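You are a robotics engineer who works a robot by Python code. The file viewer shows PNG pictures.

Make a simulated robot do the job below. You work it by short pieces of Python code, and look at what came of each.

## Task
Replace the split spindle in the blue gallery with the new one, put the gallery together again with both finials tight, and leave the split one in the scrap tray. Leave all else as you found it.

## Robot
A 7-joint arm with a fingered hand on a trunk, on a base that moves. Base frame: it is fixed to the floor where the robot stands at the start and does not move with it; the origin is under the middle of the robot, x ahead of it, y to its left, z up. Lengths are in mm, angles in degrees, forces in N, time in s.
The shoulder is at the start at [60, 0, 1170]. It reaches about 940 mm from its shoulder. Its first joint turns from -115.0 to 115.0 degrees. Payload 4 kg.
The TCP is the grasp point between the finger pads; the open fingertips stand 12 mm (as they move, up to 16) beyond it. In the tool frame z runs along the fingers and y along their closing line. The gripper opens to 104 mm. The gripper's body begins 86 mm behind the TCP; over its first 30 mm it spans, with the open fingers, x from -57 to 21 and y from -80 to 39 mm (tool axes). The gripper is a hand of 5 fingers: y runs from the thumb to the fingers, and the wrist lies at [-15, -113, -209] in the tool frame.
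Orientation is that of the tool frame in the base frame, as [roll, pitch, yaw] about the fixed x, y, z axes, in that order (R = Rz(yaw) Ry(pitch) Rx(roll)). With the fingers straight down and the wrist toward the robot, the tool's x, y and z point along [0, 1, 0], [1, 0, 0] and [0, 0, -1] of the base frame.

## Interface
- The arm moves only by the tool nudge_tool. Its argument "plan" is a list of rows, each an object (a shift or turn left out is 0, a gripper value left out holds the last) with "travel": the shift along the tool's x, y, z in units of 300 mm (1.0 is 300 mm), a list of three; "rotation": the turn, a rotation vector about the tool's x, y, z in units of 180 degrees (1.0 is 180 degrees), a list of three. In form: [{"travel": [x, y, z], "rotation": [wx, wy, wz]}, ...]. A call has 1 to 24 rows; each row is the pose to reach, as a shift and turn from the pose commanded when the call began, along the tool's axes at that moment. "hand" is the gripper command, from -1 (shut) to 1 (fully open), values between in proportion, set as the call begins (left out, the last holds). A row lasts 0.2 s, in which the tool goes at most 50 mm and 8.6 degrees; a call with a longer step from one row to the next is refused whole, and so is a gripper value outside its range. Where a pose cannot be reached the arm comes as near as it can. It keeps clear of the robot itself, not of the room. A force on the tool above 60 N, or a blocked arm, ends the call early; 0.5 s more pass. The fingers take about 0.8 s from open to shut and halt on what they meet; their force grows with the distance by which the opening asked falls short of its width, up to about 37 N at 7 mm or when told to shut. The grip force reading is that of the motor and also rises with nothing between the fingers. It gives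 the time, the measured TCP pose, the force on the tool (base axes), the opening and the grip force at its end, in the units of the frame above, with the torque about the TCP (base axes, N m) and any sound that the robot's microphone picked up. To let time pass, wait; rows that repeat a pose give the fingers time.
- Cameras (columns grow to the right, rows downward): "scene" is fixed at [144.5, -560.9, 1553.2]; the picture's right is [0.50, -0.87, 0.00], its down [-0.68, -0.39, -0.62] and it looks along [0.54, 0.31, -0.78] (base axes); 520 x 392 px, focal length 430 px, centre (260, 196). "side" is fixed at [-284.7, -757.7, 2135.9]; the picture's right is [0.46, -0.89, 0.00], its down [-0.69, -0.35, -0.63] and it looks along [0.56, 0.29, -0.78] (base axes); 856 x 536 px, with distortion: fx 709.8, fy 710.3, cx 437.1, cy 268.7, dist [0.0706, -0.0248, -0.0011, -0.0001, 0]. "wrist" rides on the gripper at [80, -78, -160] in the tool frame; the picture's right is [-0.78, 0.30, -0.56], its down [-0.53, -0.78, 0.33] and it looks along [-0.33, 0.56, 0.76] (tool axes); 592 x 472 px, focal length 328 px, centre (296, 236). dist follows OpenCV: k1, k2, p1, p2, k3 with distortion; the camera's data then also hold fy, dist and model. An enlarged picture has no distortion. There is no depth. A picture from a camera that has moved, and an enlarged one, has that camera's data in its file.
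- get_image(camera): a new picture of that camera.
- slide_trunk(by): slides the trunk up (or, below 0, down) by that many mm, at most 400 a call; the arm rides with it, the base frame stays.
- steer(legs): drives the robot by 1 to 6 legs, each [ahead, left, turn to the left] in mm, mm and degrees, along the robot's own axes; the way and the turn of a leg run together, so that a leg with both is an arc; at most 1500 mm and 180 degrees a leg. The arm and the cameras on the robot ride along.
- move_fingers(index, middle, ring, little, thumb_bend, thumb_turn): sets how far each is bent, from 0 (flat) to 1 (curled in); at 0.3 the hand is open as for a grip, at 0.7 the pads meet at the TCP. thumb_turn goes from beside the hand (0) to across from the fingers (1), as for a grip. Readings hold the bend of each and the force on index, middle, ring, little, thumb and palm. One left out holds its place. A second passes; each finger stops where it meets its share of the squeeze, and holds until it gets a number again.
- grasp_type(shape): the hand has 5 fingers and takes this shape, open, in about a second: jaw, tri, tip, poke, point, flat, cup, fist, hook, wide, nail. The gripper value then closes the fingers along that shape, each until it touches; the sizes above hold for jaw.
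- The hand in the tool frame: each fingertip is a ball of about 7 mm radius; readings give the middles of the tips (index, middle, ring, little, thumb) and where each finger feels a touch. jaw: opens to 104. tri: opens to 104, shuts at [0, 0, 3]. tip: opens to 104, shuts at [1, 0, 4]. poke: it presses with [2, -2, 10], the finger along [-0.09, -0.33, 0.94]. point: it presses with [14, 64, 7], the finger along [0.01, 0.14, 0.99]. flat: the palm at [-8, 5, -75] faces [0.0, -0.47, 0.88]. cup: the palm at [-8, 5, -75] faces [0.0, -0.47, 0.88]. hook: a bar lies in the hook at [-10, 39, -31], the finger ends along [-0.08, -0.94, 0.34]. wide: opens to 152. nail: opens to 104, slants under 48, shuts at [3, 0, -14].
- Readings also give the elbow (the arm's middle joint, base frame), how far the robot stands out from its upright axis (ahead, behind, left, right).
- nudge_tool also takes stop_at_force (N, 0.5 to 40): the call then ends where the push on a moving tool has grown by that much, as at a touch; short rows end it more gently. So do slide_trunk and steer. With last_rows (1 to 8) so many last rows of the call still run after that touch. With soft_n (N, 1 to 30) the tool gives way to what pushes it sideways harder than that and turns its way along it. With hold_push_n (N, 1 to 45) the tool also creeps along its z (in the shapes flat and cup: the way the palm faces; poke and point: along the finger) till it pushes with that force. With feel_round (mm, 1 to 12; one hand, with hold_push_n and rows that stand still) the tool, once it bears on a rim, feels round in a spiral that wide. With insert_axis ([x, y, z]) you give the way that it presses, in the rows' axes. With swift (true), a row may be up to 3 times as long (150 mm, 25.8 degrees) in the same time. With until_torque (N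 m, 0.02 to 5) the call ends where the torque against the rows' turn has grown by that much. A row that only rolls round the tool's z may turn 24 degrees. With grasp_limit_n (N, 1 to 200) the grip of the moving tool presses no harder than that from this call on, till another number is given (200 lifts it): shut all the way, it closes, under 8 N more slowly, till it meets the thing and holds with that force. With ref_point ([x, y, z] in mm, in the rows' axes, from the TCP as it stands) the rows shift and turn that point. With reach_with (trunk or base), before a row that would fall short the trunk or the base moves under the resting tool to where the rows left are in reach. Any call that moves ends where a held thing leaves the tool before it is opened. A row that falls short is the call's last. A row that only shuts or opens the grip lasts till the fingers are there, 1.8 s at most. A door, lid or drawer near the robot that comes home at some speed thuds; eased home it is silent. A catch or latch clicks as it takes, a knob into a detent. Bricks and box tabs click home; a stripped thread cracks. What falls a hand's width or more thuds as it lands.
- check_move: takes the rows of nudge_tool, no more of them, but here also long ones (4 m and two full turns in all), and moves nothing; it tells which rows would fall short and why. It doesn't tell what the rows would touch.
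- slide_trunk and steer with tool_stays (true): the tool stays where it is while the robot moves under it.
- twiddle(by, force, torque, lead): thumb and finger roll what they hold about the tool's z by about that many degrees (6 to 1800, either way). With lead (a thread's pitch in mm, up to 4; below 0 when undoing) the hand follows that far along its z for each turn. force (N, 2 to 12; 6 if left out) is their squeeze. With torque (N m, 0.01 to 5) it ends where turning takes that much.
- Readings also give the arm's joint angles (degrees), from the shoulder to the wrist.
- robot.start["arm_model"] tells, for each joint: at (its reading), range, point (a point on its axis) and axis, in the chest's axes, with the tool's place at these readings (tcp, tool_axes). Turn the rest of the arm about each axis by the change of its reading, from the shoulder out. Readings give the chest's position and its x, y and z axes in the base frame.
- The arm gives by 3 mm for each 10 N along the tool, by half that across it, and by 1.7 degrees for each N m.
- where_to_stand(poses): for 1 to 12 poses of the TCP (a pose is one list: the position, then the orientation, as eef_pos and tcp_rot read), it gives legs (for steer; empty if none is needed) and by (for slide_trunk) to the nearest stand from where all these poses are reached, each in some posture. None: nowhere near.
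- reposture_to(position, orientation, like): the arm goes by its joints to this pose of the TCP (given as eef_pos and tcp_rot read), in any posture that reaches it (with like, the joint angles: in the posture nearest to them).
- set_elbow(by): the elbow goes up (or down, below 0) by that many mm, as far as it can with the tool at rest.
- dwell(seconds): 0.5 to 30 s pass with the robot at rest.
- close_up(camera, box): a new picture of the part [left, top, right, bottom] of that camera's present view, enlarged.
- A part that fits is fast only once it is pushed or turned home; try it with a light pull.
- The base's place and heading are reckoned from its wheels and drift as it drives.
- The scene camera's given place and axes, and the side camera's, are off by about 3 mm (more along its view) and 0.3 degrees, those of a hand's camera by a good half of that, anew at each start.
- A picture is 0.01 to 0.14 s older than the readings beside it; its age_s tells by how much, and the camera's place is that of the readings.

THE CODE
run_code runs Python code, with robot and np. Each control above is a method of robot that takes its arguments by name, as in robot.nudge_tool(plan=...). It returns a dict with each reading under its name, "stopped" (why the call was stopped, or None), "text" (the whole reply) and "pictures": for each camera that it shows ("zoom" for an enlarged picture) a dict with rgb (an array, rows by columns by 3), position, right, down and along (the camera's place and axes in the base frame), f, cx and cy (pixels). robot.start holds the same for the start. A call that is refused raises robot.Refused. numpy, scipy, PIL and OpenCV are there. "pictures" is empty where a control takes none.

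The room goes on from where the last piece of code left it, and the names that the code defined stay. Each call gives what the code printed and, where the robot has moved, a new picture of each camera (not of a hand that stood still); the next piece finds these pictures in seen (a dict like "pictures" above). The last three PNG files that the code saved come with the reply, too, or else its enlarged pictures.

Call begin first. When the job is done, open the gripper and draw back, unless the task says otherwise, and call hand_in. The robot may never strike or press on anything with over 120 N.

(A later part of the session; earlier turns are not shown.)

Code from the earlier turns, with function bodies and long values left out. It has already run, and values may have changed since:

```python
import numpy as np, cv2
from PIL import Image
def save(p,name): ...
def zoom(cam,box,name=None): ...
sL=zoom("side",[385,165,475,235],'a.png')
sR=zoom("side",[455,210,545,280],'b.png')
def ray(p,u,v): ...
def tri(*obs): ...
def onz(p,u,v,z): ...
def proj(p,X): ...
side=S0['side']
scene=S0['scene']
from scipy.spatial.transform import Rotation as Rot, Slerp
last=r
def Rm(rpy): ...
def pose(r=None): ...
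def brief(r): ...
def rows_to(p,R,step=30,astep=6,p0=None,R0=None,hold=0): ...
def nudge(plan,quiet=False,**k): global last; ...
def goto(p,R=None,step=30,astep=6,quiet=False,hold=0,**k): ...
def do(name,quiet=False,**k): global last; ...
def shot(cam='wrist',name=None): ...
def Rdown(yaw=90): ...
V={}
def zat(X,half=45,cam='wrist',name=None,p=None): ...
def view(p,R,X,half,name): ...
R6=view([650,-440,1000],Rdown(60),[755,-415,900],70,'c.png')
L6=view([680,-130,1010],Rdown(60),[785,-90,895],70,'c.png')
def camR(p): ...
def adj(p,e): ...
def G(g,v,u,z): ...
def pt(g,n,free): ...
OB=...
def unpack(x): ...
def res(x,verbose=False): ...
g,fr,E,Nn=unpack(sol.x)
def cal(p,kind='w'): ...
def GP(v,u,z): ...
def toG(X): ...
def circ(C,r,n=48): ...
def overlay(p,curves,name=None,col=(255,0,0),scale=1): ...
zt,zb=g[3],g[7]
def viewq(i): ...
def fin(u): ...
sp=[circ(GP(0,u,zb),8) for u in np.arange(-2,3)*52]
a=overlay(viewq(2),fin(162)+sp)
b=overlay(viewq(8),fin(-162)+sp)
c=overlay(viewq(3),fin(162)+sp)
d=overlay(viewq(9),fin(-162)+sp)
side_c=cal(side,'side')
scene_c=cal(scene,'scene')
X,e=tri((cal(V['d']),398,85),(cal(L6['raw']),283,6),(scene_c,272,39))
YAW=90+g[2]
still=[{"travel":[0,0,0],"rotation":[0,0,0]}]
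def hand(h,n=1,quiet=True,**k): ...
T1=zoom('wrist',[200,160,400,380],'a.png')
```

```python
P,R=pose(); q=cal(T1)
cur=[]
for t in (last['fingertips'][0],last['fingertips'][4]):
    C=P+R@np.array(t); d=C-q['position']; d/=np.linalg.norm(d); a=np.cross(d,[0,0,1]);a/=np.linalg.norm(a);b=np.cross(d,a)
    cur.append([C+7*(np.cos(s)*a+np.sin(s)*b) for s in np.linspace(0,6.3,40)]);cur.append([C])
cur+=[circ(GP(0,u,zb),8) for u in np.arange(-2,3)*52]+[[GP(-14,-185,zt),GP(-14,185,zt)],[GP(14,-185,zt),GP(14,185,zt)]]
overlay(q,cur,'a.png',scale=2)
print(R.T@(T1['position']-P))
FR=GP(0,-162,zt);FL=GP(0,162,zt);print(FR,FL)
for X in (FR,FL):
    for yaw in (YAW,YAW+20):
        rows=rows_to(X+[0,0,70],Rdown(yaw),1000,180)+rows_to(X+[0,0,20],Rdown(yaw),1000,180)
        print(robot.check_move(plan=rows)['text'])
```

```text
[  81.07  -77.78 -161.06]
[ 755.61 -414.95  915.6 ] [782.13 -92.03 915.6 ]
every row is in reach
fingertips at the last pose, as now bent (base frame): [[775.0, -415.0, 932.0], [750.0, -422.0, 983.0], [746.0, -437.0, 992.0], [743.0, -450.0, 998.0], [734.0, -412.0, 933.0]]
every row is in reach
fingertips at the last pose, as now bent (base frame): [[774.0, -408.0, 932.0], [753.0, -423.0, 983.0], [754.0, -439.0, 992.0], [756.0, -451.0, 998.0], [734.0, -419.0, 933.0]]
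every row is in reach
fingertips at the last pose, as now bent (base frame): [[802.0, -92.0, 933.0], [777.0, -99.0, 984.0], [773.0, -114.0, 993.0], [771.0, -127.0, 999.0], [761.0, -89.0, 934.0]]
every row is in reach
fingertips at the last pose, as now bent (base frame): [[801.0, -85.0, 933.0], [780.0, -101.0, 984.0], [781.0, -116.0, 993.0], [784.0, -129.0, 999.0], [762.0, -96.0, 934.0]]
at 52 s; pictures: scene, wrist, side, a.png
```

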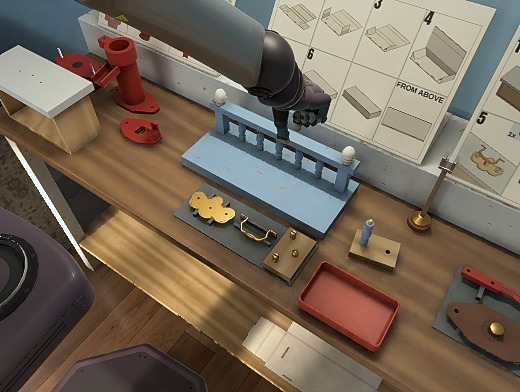

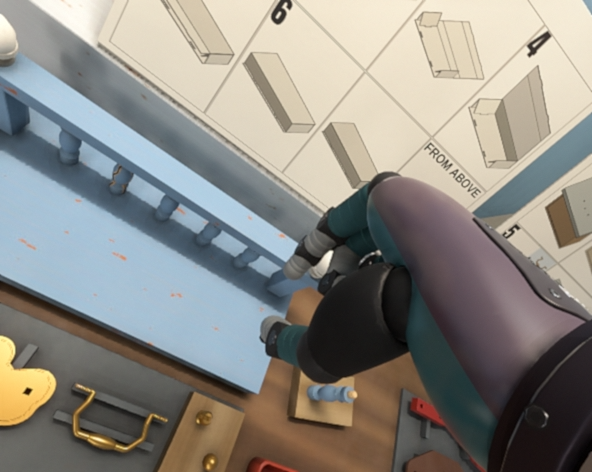

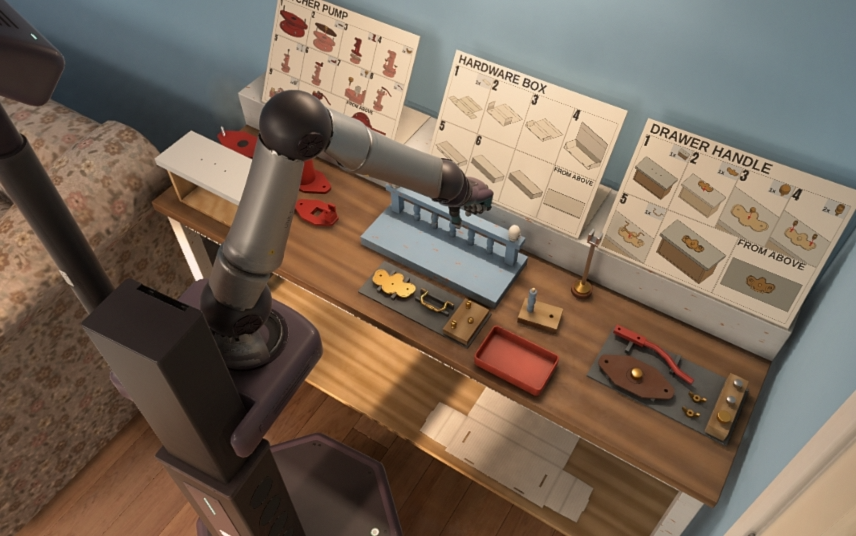

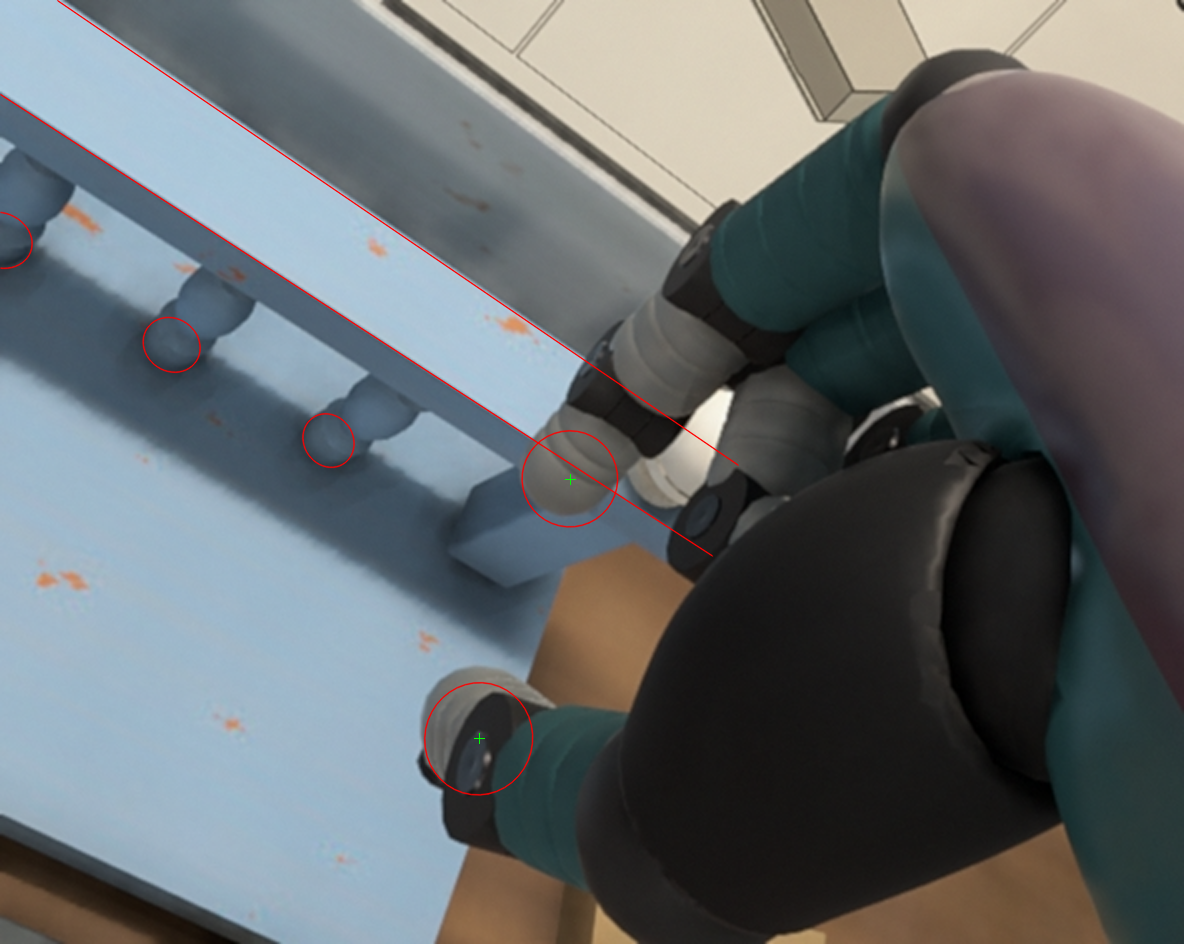

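```python
def settle(p,R,tol=0.6,n=3,**k):
    for i in range(n):
        P,Rc=pose()
        if np.linalg.norm(P-p)<tol and np.linalg.norm(Rot.from_matrix(Rc.T@R).as_rotvec(degrees=True))<0.35: break
        goto(p,R,quiet=True,hold=1,**k)
hand(-0.08,3)
RY=Rdown(YAW)
goto(FR+[0,0,90],RY,quiet=True)
goto(FR+[0,0,58],RY,step=10,quiet=True,stop_at_force=5)
settle(FR+[0,0,58],RY);brief(last);print(last['joint angles'])
z=zoom('wrist',[190,210,370,360]);overlay(cal(z),fin(-162),'a.png')
zat(FR+[0,0,30],40,'scene','b.png');zat(FR+[0,0,30],50,'side','c.png')
```

```text
t=58.5 pos=[ 755.6 -416.   973.3] rot=[180.   -0.2  85. ] F=[0.5 0.8 0.4] T=[-0.01  0.01  0.01] open=46.8 gf=0.0 ff=[0.0, 0.0, 0.0, 0.0, 0.0, 0.1]
  > joints allow a turn about the tool's z of: [150.0, -90.0]
[32.7, 48.6, -0.1, 79.8, 43.9, 24.2, -64.1]
at 58 s; pictures: scene, wrist, side, a.png, b.png, c.png
```

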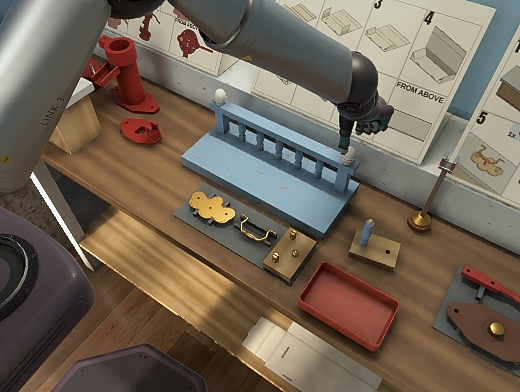

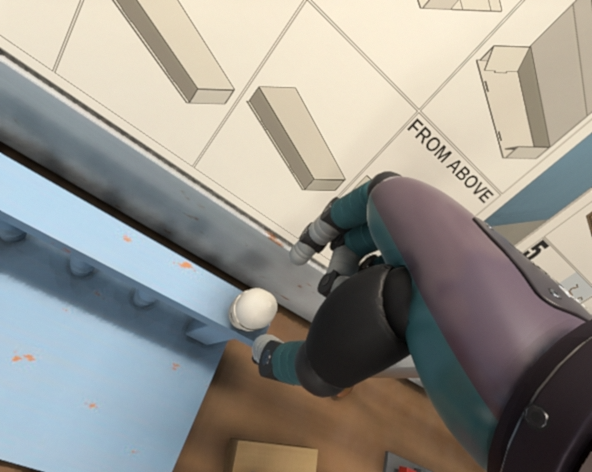

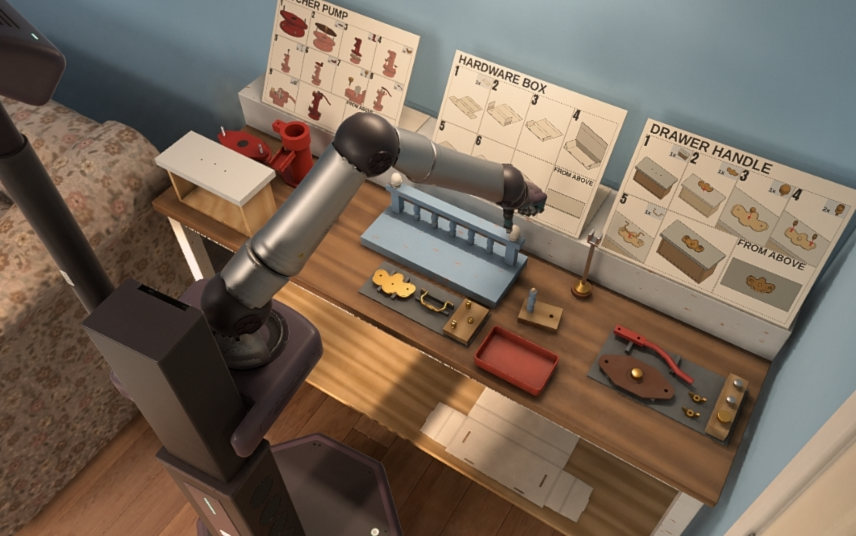

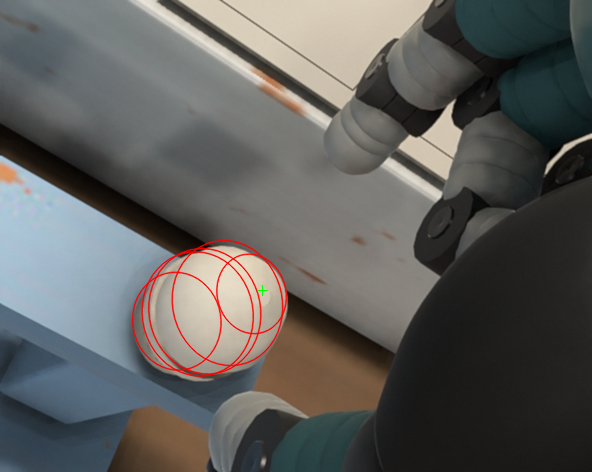

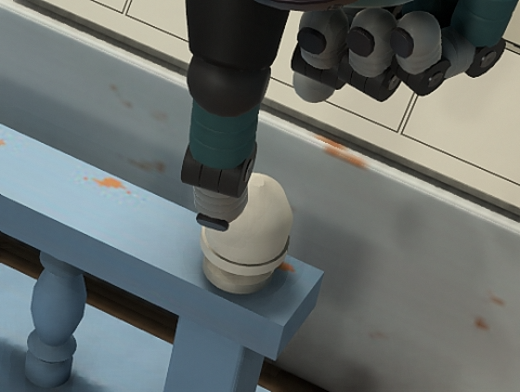

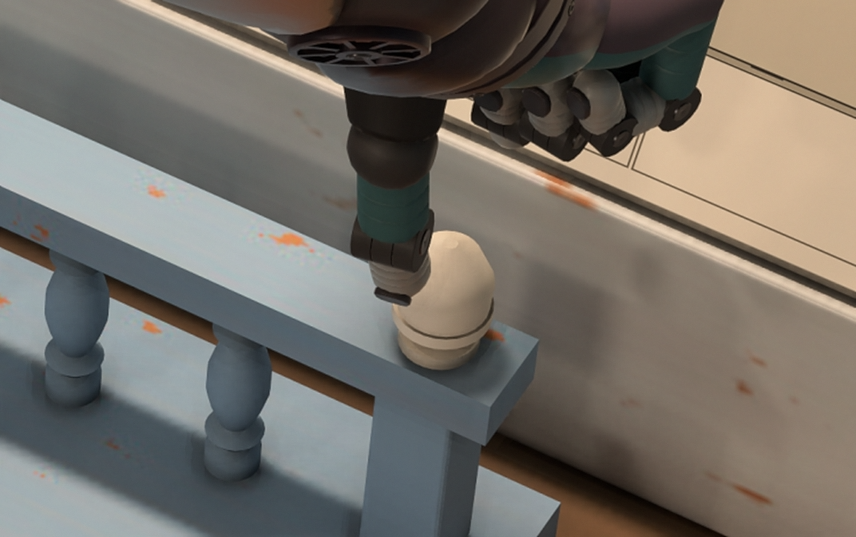

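```python
goto(GP(0,-115,zt+58),RY,quiet=True)
hand(-0.86,4);print(last['fingertips'],last['opening'])
goto(GP(0,-115,zt+20),RY,step=10,quiet=True,stop_at_force=3)
settle(GP(0,-115,zt+20),RY);brief(last)
goto(GP(0,-115,zt+4),RY,step=1,stop_at_force=2.0)
print(last['text'])
do('dwell',seconds=0.6);print(last['fingertips'])
goto(GP(0,-115,zt+58),RY,step=15,quiet=True)
```

```text
[[0.6, 10.4, 4.2], [-9.1, -4.7, -47.3], [-24.7, -6.6, -54.2], [-37.4, -7.9, -61.8], [0.5, -11.5, 2.6]] 7.0
t=64.9 pos=[ 760.2 -367.5  935.7] rot=[-179.9    0.3   85.1] F=[-0.9 -0.5  0.6] T=[-0.01  0.03  0.02] open=7.0 gf=0.0 ff=[0.0, 0.0, 0.0, 0.0, 0.1, 0.1]
  > joints allow a turn about the tool's z of: [150.0, -100.0]
t=68.1 pos=[ 758.8 -369.2  926.9] rot=[179.8  -0.1  85. ] F=[-0.3  0.3  1. ] T=[0.01 0.02 0.03] open=7.4 gf=0.0 ff=[0.1, 0.1, 0.0, 0.1, 0.1, 0.0]
 STOPPED: stopped in row 14: the force on the tool changed by as much as was asked; the commanded pose now lies on the row's line, as far along as the tool got
  > joints allow a turn about the tool's z of: [150.0, -100.0]
  > stopped in row 14: the force on the tool changed by as much as was asked; the commanded pose now lies on the row's line, as far along as the tool got
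time: 68.1
eef_pos: [758.8, -369.2, 926.9]
tcp_rot: [179.8, -0.1, 85.0]
ft_force: [-0.3, 0.3, 1.0]
ft_torque: [0.01, 0.02, 0.03]
opening: 7.4
gripper_force: 0.0
shape: tip
bend: [0.67, 0.93, 0.95, 0.96, 0.68, 1.0]
finger forces: [0.1, 0.1, 0.0, 0.1, 0.1, 0.0]
fingertips: [[0.6, 10.4, 4.2], [-9.1, -4.7, -47.3], [-24.7, -6.6, -54.2], [-37.4, -7.9, -61.8], [0.5, -11.5, 2.6]]
joint angles: [32.1, 51.4, 5.6, 84.9, 48.6, 14.2, -69.4]
elbow: [423.9, -273.2, 1386.5]
joints allow a turn about the tool's z of: [150.0, -100.0]
trunk travel left (down, up): [-750.0, 240.0]
robot x, y, heading: [126.7, -129.7, 0.3]
stands out: [672.0, 276.0, 276.0, 303.0]
chest position: [130.5, -130.2, 1169.9]
chest axes: [[1.0, -0.001, -0.0017], [0.001, 1.0, 0.0003], [0.0017, -0.0003, 1.0]]
stopped in row 14: the force on the tool changed by as much as was asked; the commanded pose now lies on the row's line, as far along as the tool got
t=68.7 pos=[ 758.8 -369.2  927. ] rot=[179.8  -0.1  85. ] F=[0.9 0.1 0.3] T=[ 0.03 -0.02  0.  ] open=7.4 gf=0.0 ff=[0.1, 0.0, 0.0, 0.1, 0.1, 0.1]
  > mean force: [0.01, 0.16, 0.3]
[[0.6, 10.4, 4.2], [-9.1, -4.7, -47.3], [-24.7, -6.6, -54.2], [-37.4, -7.9, -61.8], [0.5, -11.5, 2.6]]
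at 70 s; pictures: scene, wrist, side
```

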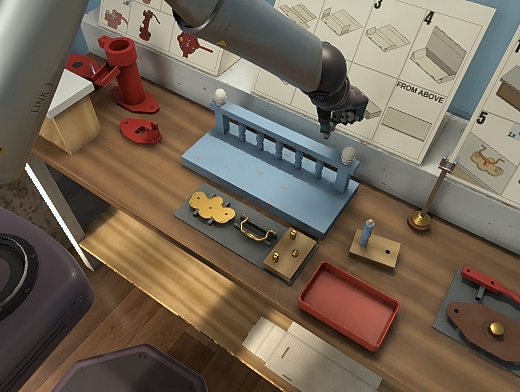

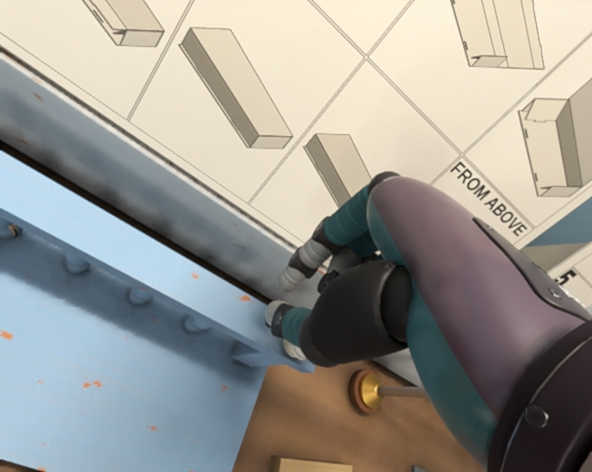

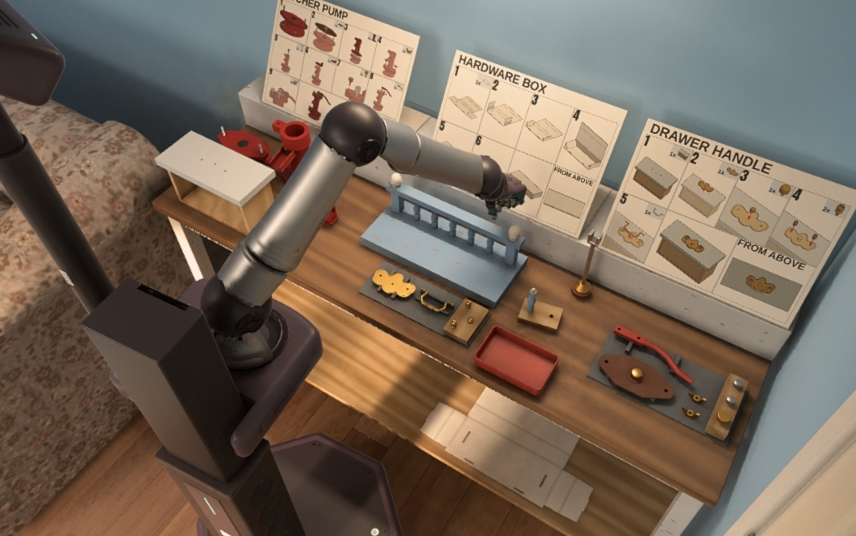

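```python
hand(-0.1,3)
goto(FR+[0,0,58],RY,quiet=True,step=15)
goto(FR+[0,0,23],RY,step=5,quiet=True,stop_at_force=4)
settle(FR+[0,0,23],RY);brief(last);print(last['fingertips'])
z=zoom('wrist',[200,220,360,360]);overlay(cal(z),fin(-162),'a.png')
hand(-1,6,False,grasp_limit_n=5);print(last['fingertips']);print(last['text'])
z=zoom('wrist',[200,220,360,360],'b.png');zat(FR+[0,0,30],50,'side','c.png')
```

```text
t=76.4 pos=[ 756.7 -415.   939.8] rot=[180.    0.   85.5] F=[-0.2  0.2  0.1] T=[0.02 0.02 0.01] open=45.9 gf=0.1 ff=[0.1, 0.1, 0.0, 0.1, 0.0, 0.0]
  > joints allow a turn about the tool's z of: [150.0, -90.0]
[[0.0, 30.4, 4.0], [-9.1, -4.7, -47.3], [-24.7, -6.6, -54.2], [-37.4, -7.9, -61.8], [-0.1, -31.2, 2.9]]
t=78.7 pos=[ 756.5 -415.   939.7] rot=[180.    0.   85.5] F=[ 0.3  0.3 -0.7] T=[ 0.02 -0.01 -0.02] open=21.2 gf=5.3 ff=[4.9, 0.0, 0.1, 0.0, 4.7, 0.1]
  > mean force: [-0.04, 0.07, 0.21]
  > touch: [[-0.3, 11.7, 3.9], -, -, -, [0.2, -13.4, 2.1]]
  > joints allow a turn about the tool's z of: [150.0, -90.0]
[[0.1, 17.1, 3.7], [-7.7, -3.0, -55.5], [-25.2, -6.0, -63.0], [-36.8, -7.0, -69.4], [-0.2, -18.8, 3.2]]
time: 78.7
eef_pos: [756.5, -415.0, 939.7]
tcp_rot: [180.0, 0.0, 85.5]
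ft_force: [0.3, 0.3, -0.7]
mean force: [-0.04, 0.07, 0.21]
ft_torque: [0.02, -0.01, -0.02]
opening: 21.2
gripper_force: 5.3
shape: tip
bend: [0.62, 0.99, 1.0, 1.0, 0.61, 1.0]
finger forces: [4.9, 0.0, 0.1, 0.0, 4.7, 0.1]
fingertips: [[0.1, 17.1, 3.7], [-7.7, -3.0, -55.5], [-25.2, -6.0, -63.0], [-36.8, -7.0, -69.4], [-0.2, -18.8, 3.2]]
touch: [[-0.3, 11.7, 3.9], -, -, -, [0.2, -13.4, 2.1]]
joint angles: [35.1, 52.1, 3.6, 80.1, 45.6, 20.3, -68.7]
elbow: [414.8, -286.1, 1384.6]
joints allow a turn about the tool's z of: [150.0, -90.0]
trunk travel left (down, up): [-750.0, 240.0]
robot x, y, heading: [126.7, -129.7, 0.3]
stands out: [671.0, 276.0, 276.0, 348.0]
chest position: [130.5, -130.4, 1169.9]
chest axes: [[1.0, -0.001, -0.0018], [0.001, 1.0, 0.0005], [0.0018, -0.0005, 1.0]]
at 79 s; pictures: scene, wrist, side, a.png, b.png, c.png
```

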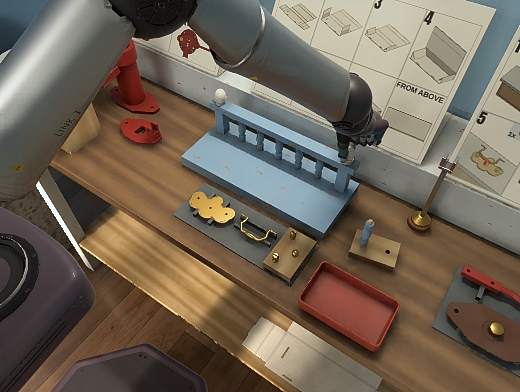

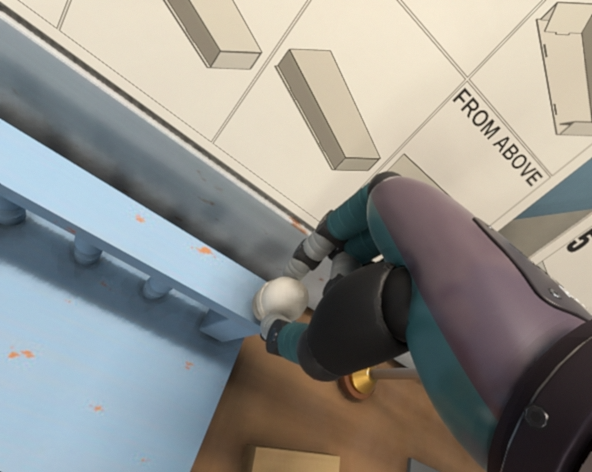

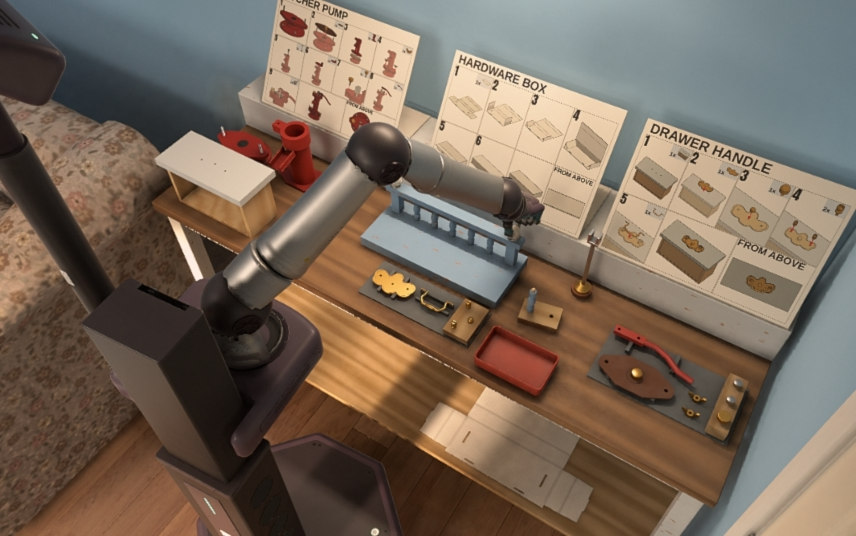

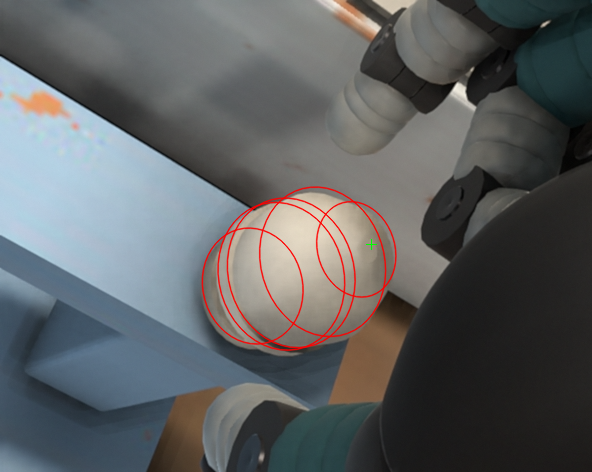

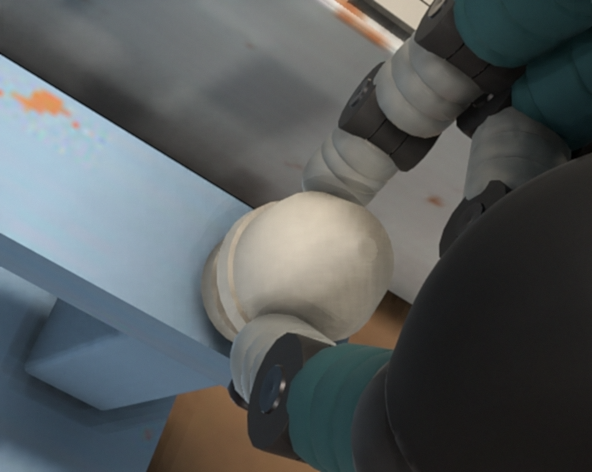

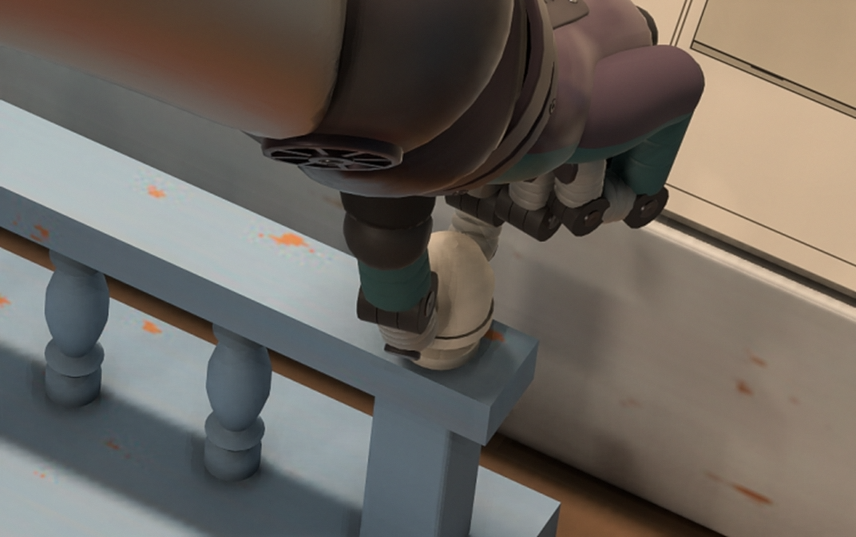

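```python
def rel(d=(0,0,0),w=(0,0,0),n=1,hold=0,quiet=False,**k):
    d=np.array(d,float);w=np.array(w,float)
    rows=[{"travel":list(map(float,d*(i+1)/n/300)),"rotation":list(map(float,w*(i+1)/n/180))} for i in range(n)]
    return nudge(rows+[rows[-1]]*hold,quiet,**k)
rel((0,-0.8,0.5),hold=2,hand=-0.35,grasp_limit_n=200)
r=do('twiddle',by=-120,force=8,lead=-1.5);print(r['fingertips'])
z=zoom('wrist',[200,220,360,360],'b.png');zat(FR+[0,0,30],40,'side','c.png')
```

```text
t=80.4 pos=[ 755.5 -414.6  939.1] rot=[-179.9    0.    85.5] F=[-0.6  0.5  0.2] T=[-0.02 -0.01  0.  ] open=33.2 gf=0.1 ff=[0.0, 0.1, 0.1, 0.0, 0.0, 0.1]
  > mean force: [0.01, 0.15, 0.04]
  > joints allow a turn about the tool's z of: [150.0, -90.0]
t=97.7 pos=[ 755.4 -414.9  939.2] rot=[-179.7   -0.2  145.4] F=[ 0.1 -0.1  0.2] T=[ 0.02  0.03 -0.01] open=29.8 gf=0.0 ff=[0.1, 0.0, 0.1, 0.0, 0.0, 0.1]
  > mean force: [0.22, 0.29, -0.31]
  > fingers rolled: -120.0
  > strokes: 2
[[1.9, 22.9, 3.6], [-9.1, -4.9, -47.0], [-24.8, -6.7, -56.0], [-36.2, -8.3, -62.5], [-0.1, -23.0, 3.4]]
at 98 s; pictures: scene, wrist, side, b.png, c.png
```

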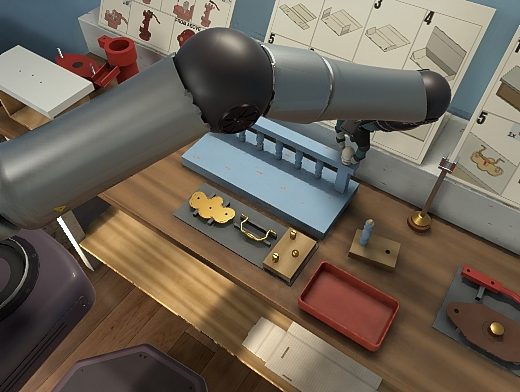

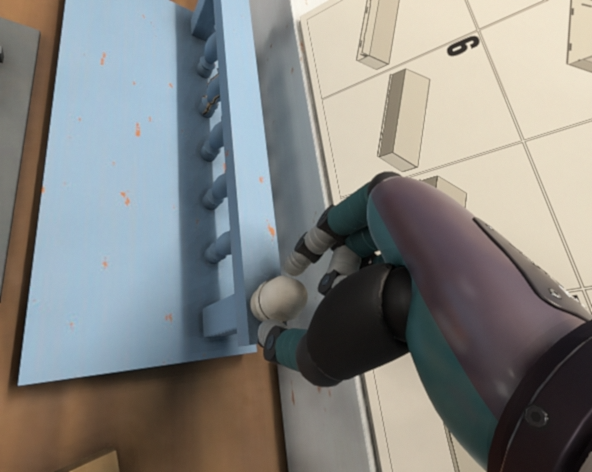

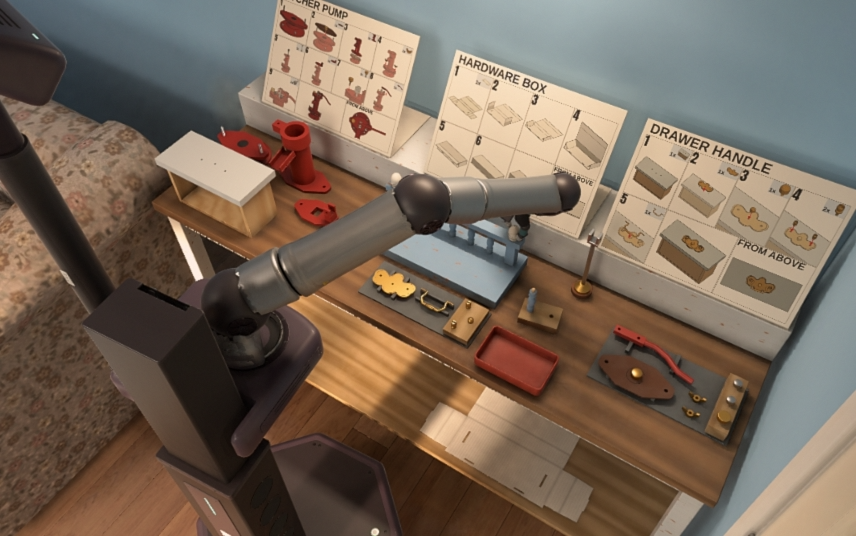

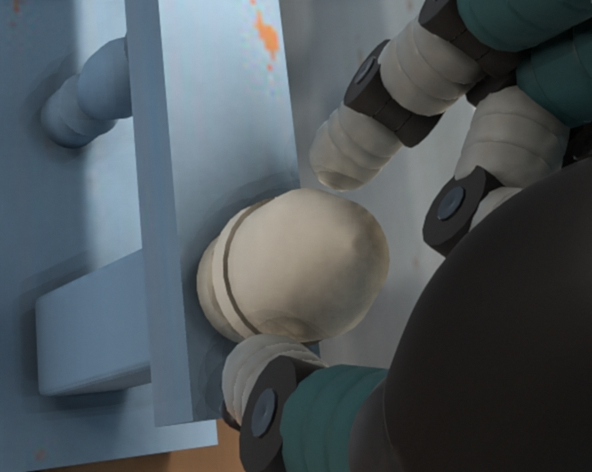

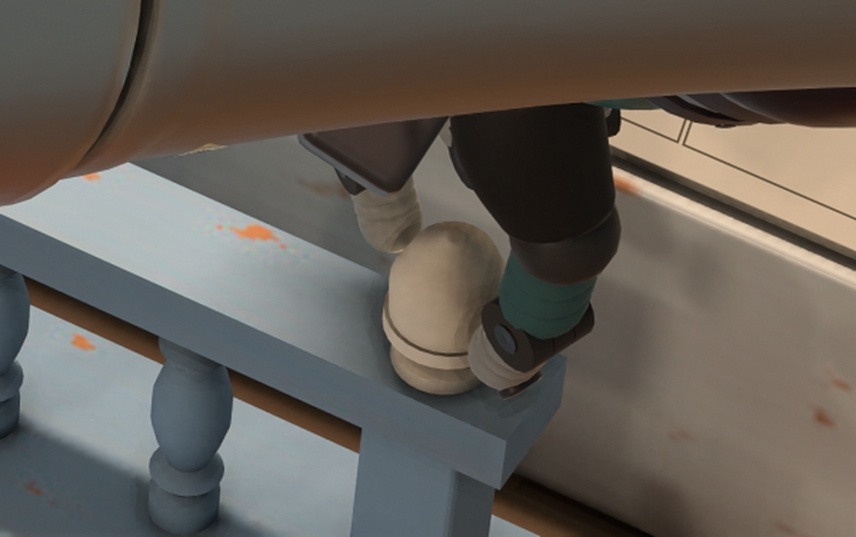

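```python
hand(-0.25,3)
Y0=60
goto(FR+[0,0,23.5],Rdown(Y0),astep=5,quiet=True,stop_at_force=5)
settle(FR+[0,0,23.5],Rdown(Y0));brief(last);print(last['joint angles'])
zA=zoom('wrist',[220,240,340,345],'a.png')
r=do('twiddle',by=-360,force=10,lead=-1.5);print(r['fingertips'],r['joint angles'])
z=zoom('wrist',[220,240,340,345],'b.png');zat(FR+[0,0,30],40,'side','c.png')
```

```text
t=105.0 pos=[ 755.4 -414.5  941.2] rot=[-179.8   -0.2   59.8] F=[0.5 0.2 0.7] T=[0.01 0.   0.  ] open=41.0 gf=0.0 ff=[0.0, 0.0, 0.1, 0.0, 0.0, 0.0]
  > joints allow a turn about the tool's z of: [120.0, -110.0]
[17.3, 51.0, -15.7, 84.3, 44.7, 11.8, -34.5]
t=145.4 pos=[ 753.9 -415.4  942.8] rot=[179.9   0.4  59.6] F=[0.3 0.9 1. ] T=[0.02 0.03 0.01] open=37.4 gf=0.0 ff=[0.0, 0.0, 0.0, 0.0, 0.1, 0.0]
  > mean force: [0.46, -0.14, 0.58]
  > fingers rolled: -360.0
  > strokes: 4
[[0.4, 24.4, 2.8], [-8.9, -3.1, -48.0], [-24.8, -6.7, -56.0], [-35.6, -9.0, -61.9], [0.1, -24.8, 2.5]] [20.4, 50.2, -10.6, 84.6, 26.5, 9.5, -18.9]
at 145 s; pictures: scene, wrist, side, a.png, b.png, c.png
```

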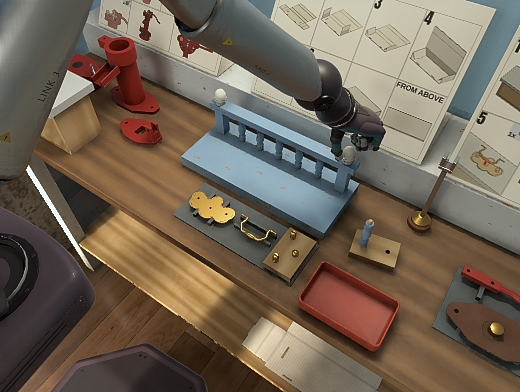

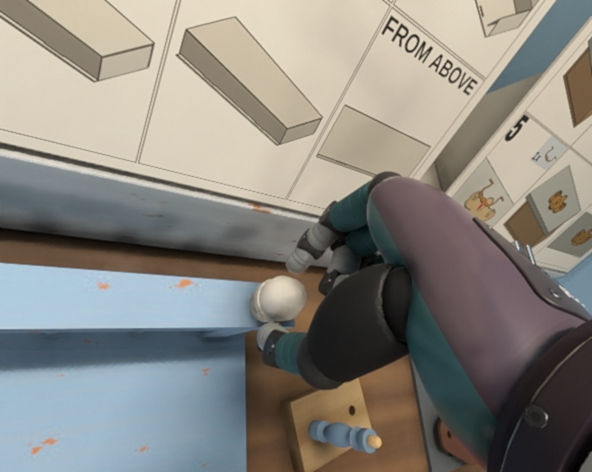

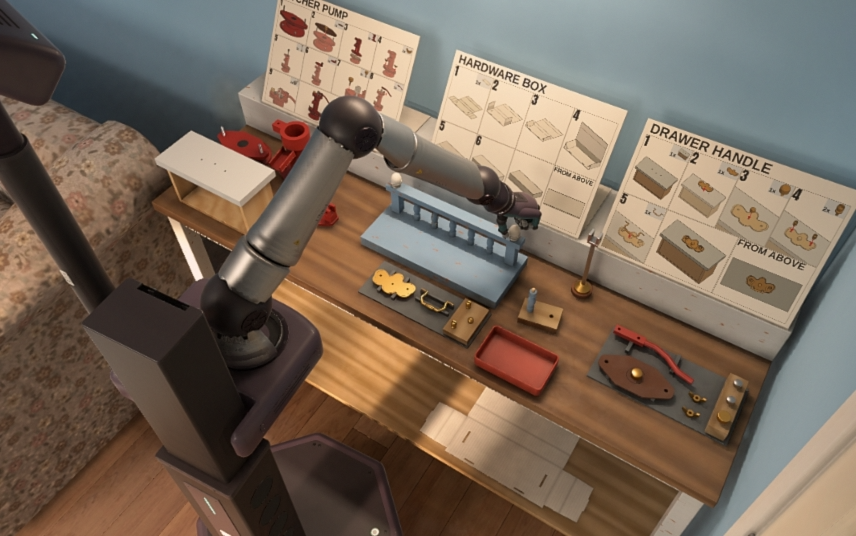

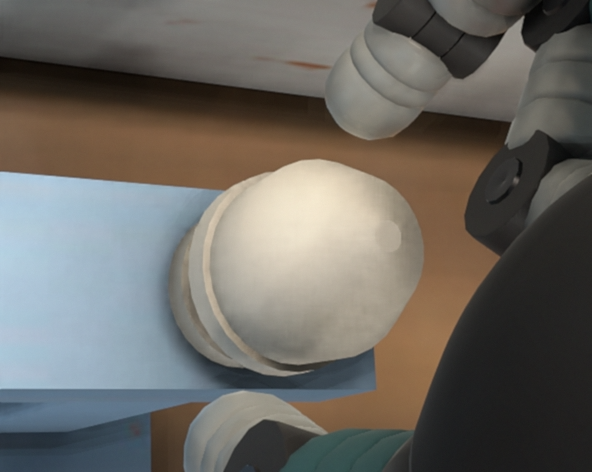

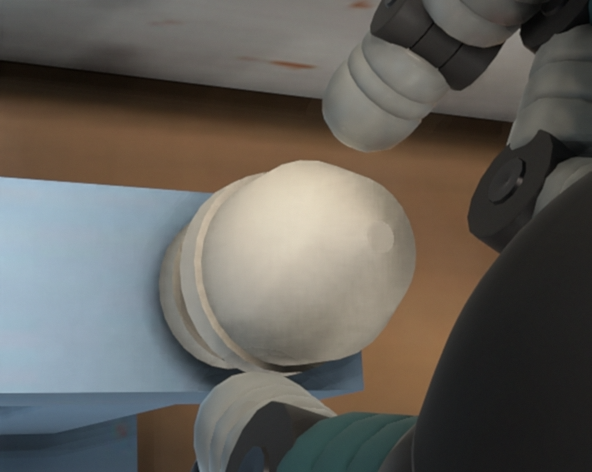

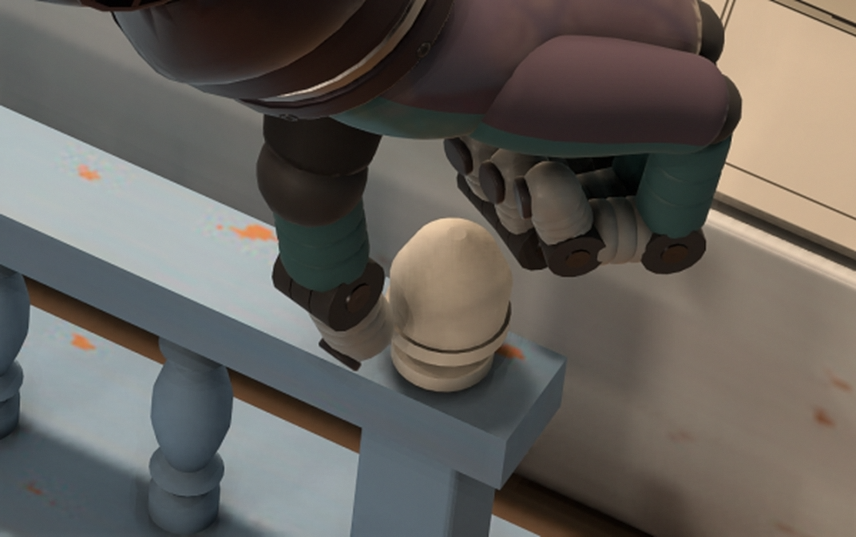

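```python
SB=[472.0,208.0,552.0,258.0]
def sidefin(name,box=SB): return zoom('side',box,name)
settle(FR+[0,0,25.5],Rdown(Y0));brief(last)
s0=sidefin('b.png')
r=do('twiddle',by=-720,force=8,lead=-1.5);print(r['fingertips'],r['joint angles'])
z=zoom('wrist',[220,240,340,345],'a.png');s1=sidefin('c.png')
```

```text
t=147.2 pos=[ 754.7 -413.   941. ] rot=[-179.9   -0.2   60.3] F=[ 0.  -0.7 -0.1] T=[-0.03  0.03  0.  ] open=37.4 gf=0.0 ff=[0.0, 0.0, 0.0, 0.1, 0.0, 0.1]
  > joints allow a turn about the tool's z of: [120.0, -110.0]
t=221.4 pos=[ 756.2 -418.7  948.3] rot=[-179.5    0.4   59.5] F=[-0.3 -0.6 -0.2] T=[-0.01 -0.04  0.  ] open=37.0 gf=0.1 ff=[0.0, 0.0, 0.0, 0.0, 0.0, 0.0]
  > mean force: [-0.43, -0.02, 3.93]
  > fingers rolled: -720.0
  > strokes: 6
[[0.2, 25.6, 4.8], [-7.9, -4.0, -48.1], [-24.6, -6.4, -55.0], [-35.9, -8.5, -61.4], [-0.3, -25.8, 3.1]] [23.1, 49.7, -7.0, 83.4, 12.5, 10.8, -7.1]
at 221 s; pictures: scene, wrist, side, b.png, a.png, c.png
```

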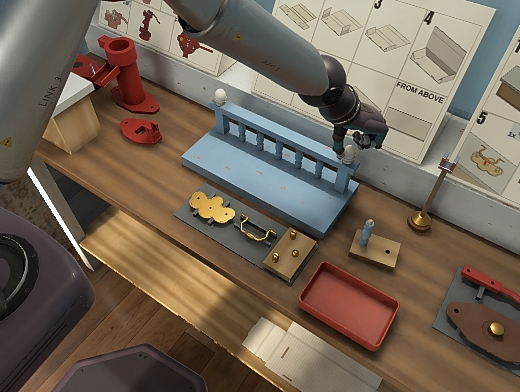

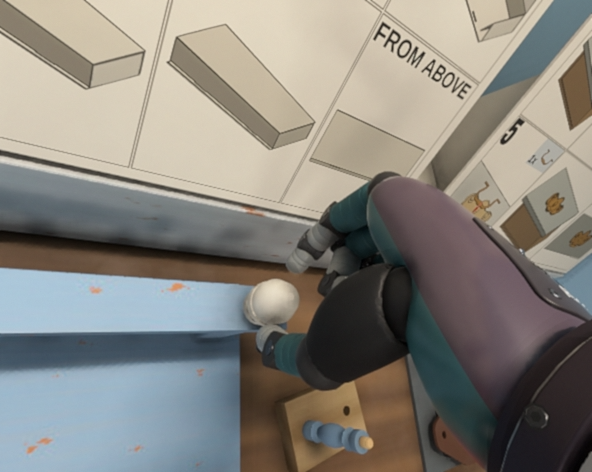

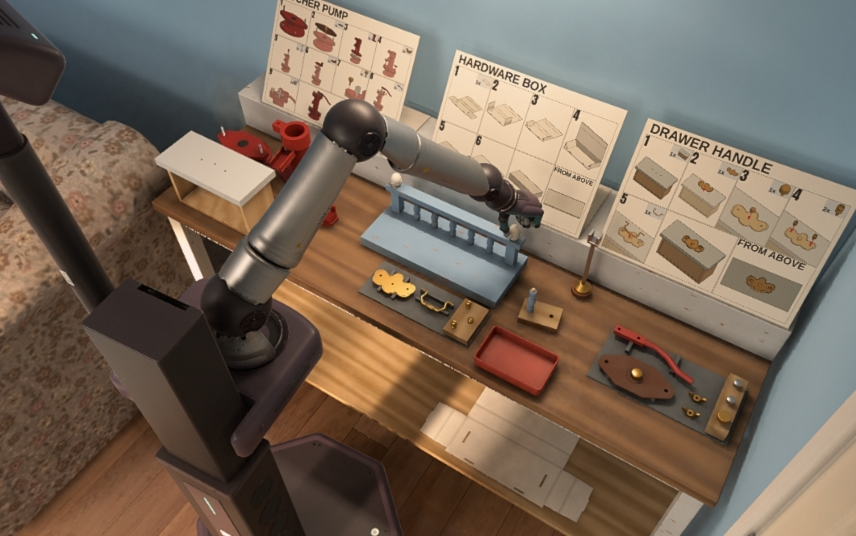

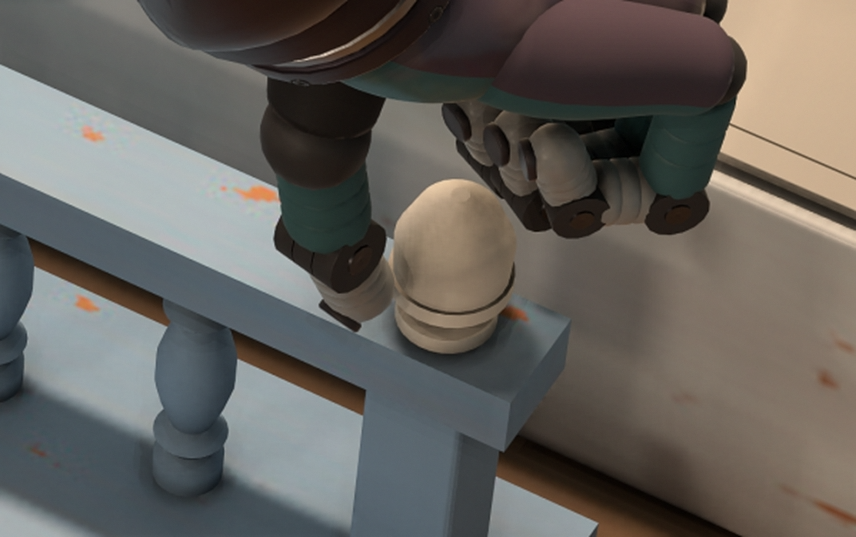

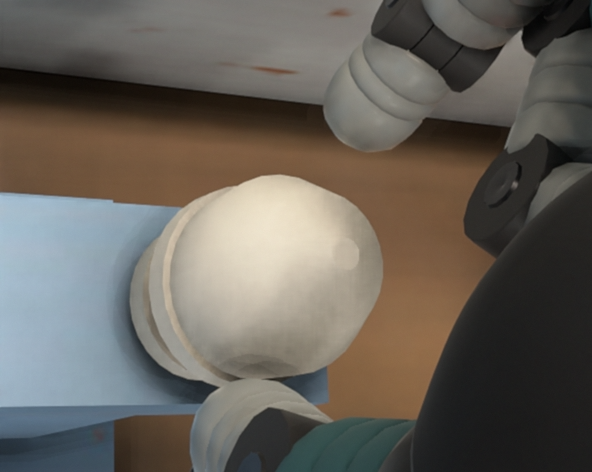

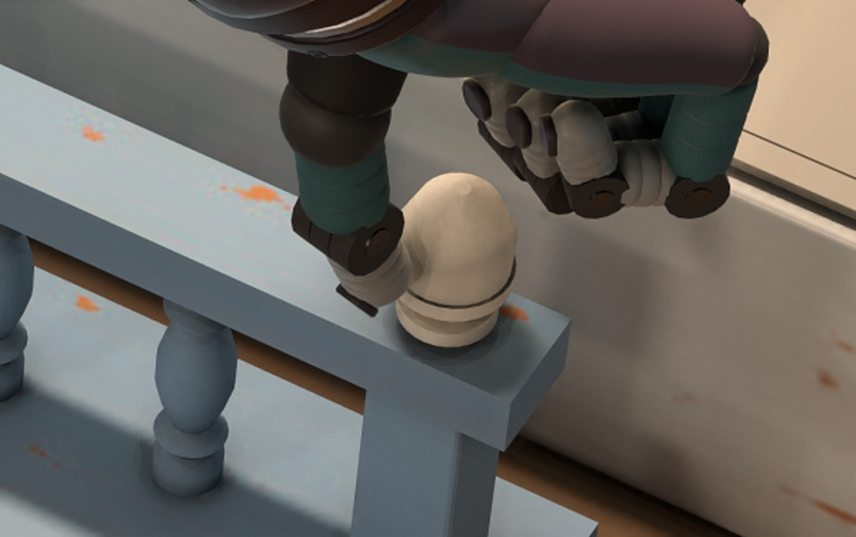

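```python
hand(-0.1,3)
rel((0,0,-45),n=4,quiet=True,stop_at_force=5)
now=shot('side')
d=np.abs(cv2.GaussianBlur(now['rgb'].astype(np.float32),(3,3),0)-cv2.GaussianBlur(side['rgb'].astype(np.float32),(3,3),0)).max(2)
Image.fromarray(np.clip(d*4,0,255).astype(np.uint8)).save('a.png')
C0=FR+[0,0,75]
do('reposture_to',position=list(map(float,C0)),orientation=[180,0,75],like=last['joint angles'])
cmdP,cmdR=C0.copy(),Rdown(75)
def cgo(p,R=None,step=30,astep=6,quiet=True,hold=0,**k):
    global cmdP,cmdR
    if R is None: R=cmdR
    p=np.array(p,float)
    while True:
        rows=rows_to(p,R,step,astep,cmdP,cmdR)
        part=len(rows)+hold>24
        if part: rows=rows[:min(20,len(rows)-1)]
        else: rows=rows+[rows[-1]]*hold
        r=nudge(rows,quiet or part,**k)
        e=rows[-1]; pe=cmdP+cmdR@(np.array(e['travel'])*300); Re=cmdR@Rot.from_rotvec(np.array(e['rotation'])*180,degrees=True).as_matrix()
        if r.get('stopped'):
            Pm,Rm_=pose(); dd=pe-cmdP; w=Rot.from_matrix(cmdR.T@Re).as_rotvec()
            if np.linalg.norm(w)>0.05: t=Rot.from_matrix(cmdR.T@Rm_).as_rotvec()@w/(w@w)
            else: t=(Pm-cmdP)@dd/max(dd@dd,1e-9)
            t=float(np.clip(t,0,1)); cmdP=cmdP+t*dd; cmdR=cmdR@Rot.from_rotvec(w*t).as_matrix()
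            return r
        cmdP,cmdR=pe,Re
        if not part: return r
def err():
    P,R=pose(); return P-cmdP,Rot.from_matrix(R@cmdR.T).as_rotvec(degrees=True)
print(err())
for dz,yaw in [(5,75),(0,75),(-5,75),(0,75),(0,110),(0,75),(0,45),(0,75),(0,110),(0,45)]:
    cgo(C0+[0,0,dz],Rdown(yaw),step=5);p=shot()
    print(dz,yaw,*err(),last['joint angles'])
```

```text
t=226.2 pos=[ 756.4 -414.5  990.3] rot=[-179.9   -0.1   74.8] F=[ 0.1 -0.2 -0.2] T=[0.   0.   0.01] open=46.9 gf=0.0 ff=[0.1, 0.0, 0.1, 0.0, 0.1, 0.0]
(array([ 0.79,  0.45, -0.3 ]), array([ 0.12,  0.07, -0.2 ]))
5 75 [-1.21  0.05 -1.9 ] [ 0.19 -0.05 -0.2 ] [37.8, 45.4, 10.6, 82.3, 10.1, 17.5, -26.1]
0 75 [ 0.29 -0.05  0.4 ] [ 0.22  0.04 -0.2 ] [37.7, 45.9, 10.6, 82.3, 10.0, 17.1, -26.1]
-5 75 [0.19 0.35 0.4 ] [ 0.22  0.04 -0.2 ] [37.9, 46.4, 10.8, 82.4, 10.0, 16.5, -26.3]
0 75 [ 0.79 -0.65 -0.6 ] [ 0.22  0.04 -0.2 ] [37.8, 46.0, 10.6, 82.2, 10.0, 17.1, -26.2]
0 110 [-1.01 -1.15  0.1 ] [ 0.16 -0.15  0.1 ] [55.4, 57.0, 35.1, 69.9, 4.5, 38.1, -63.0]
0 75 [-0.61 -1.15  0.5 ] [ 0.19 -0.05 -0.1 ] [38.4, 46.0, 11.4, 82.3, 9.4, 17.0, -26.1]
0 45 [-0.31  1.95 -0.1 ] [ 0.21 -0.07 -0.2 ] [7.2, 47.6, -26.3, 83.8, 14.0, 17.5, 13.6]
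0 75 [ 0.19 -0.05 -1.3 ] [-0.1   0.03  0.1 ] [38.4, 46.1, 11.4, 82.3, 9.1, 16.9, -26.0]
0 110 [-1.01 -0.35  0.1 ] [-0.16  0.15 -0.1 ] [55.4, 56.9, 35.4, 70.0, 3.4, 38.0, -62.0]
0 45 [ 0.29  0.05 -0.6 ] [-0.07  0.07 -0.1 ] [7.3, 47.5, -26.0, 83.6, 12.8, 17.7, 14.4]
at 241 s; pictures: scene, wrist, side, a.png
```

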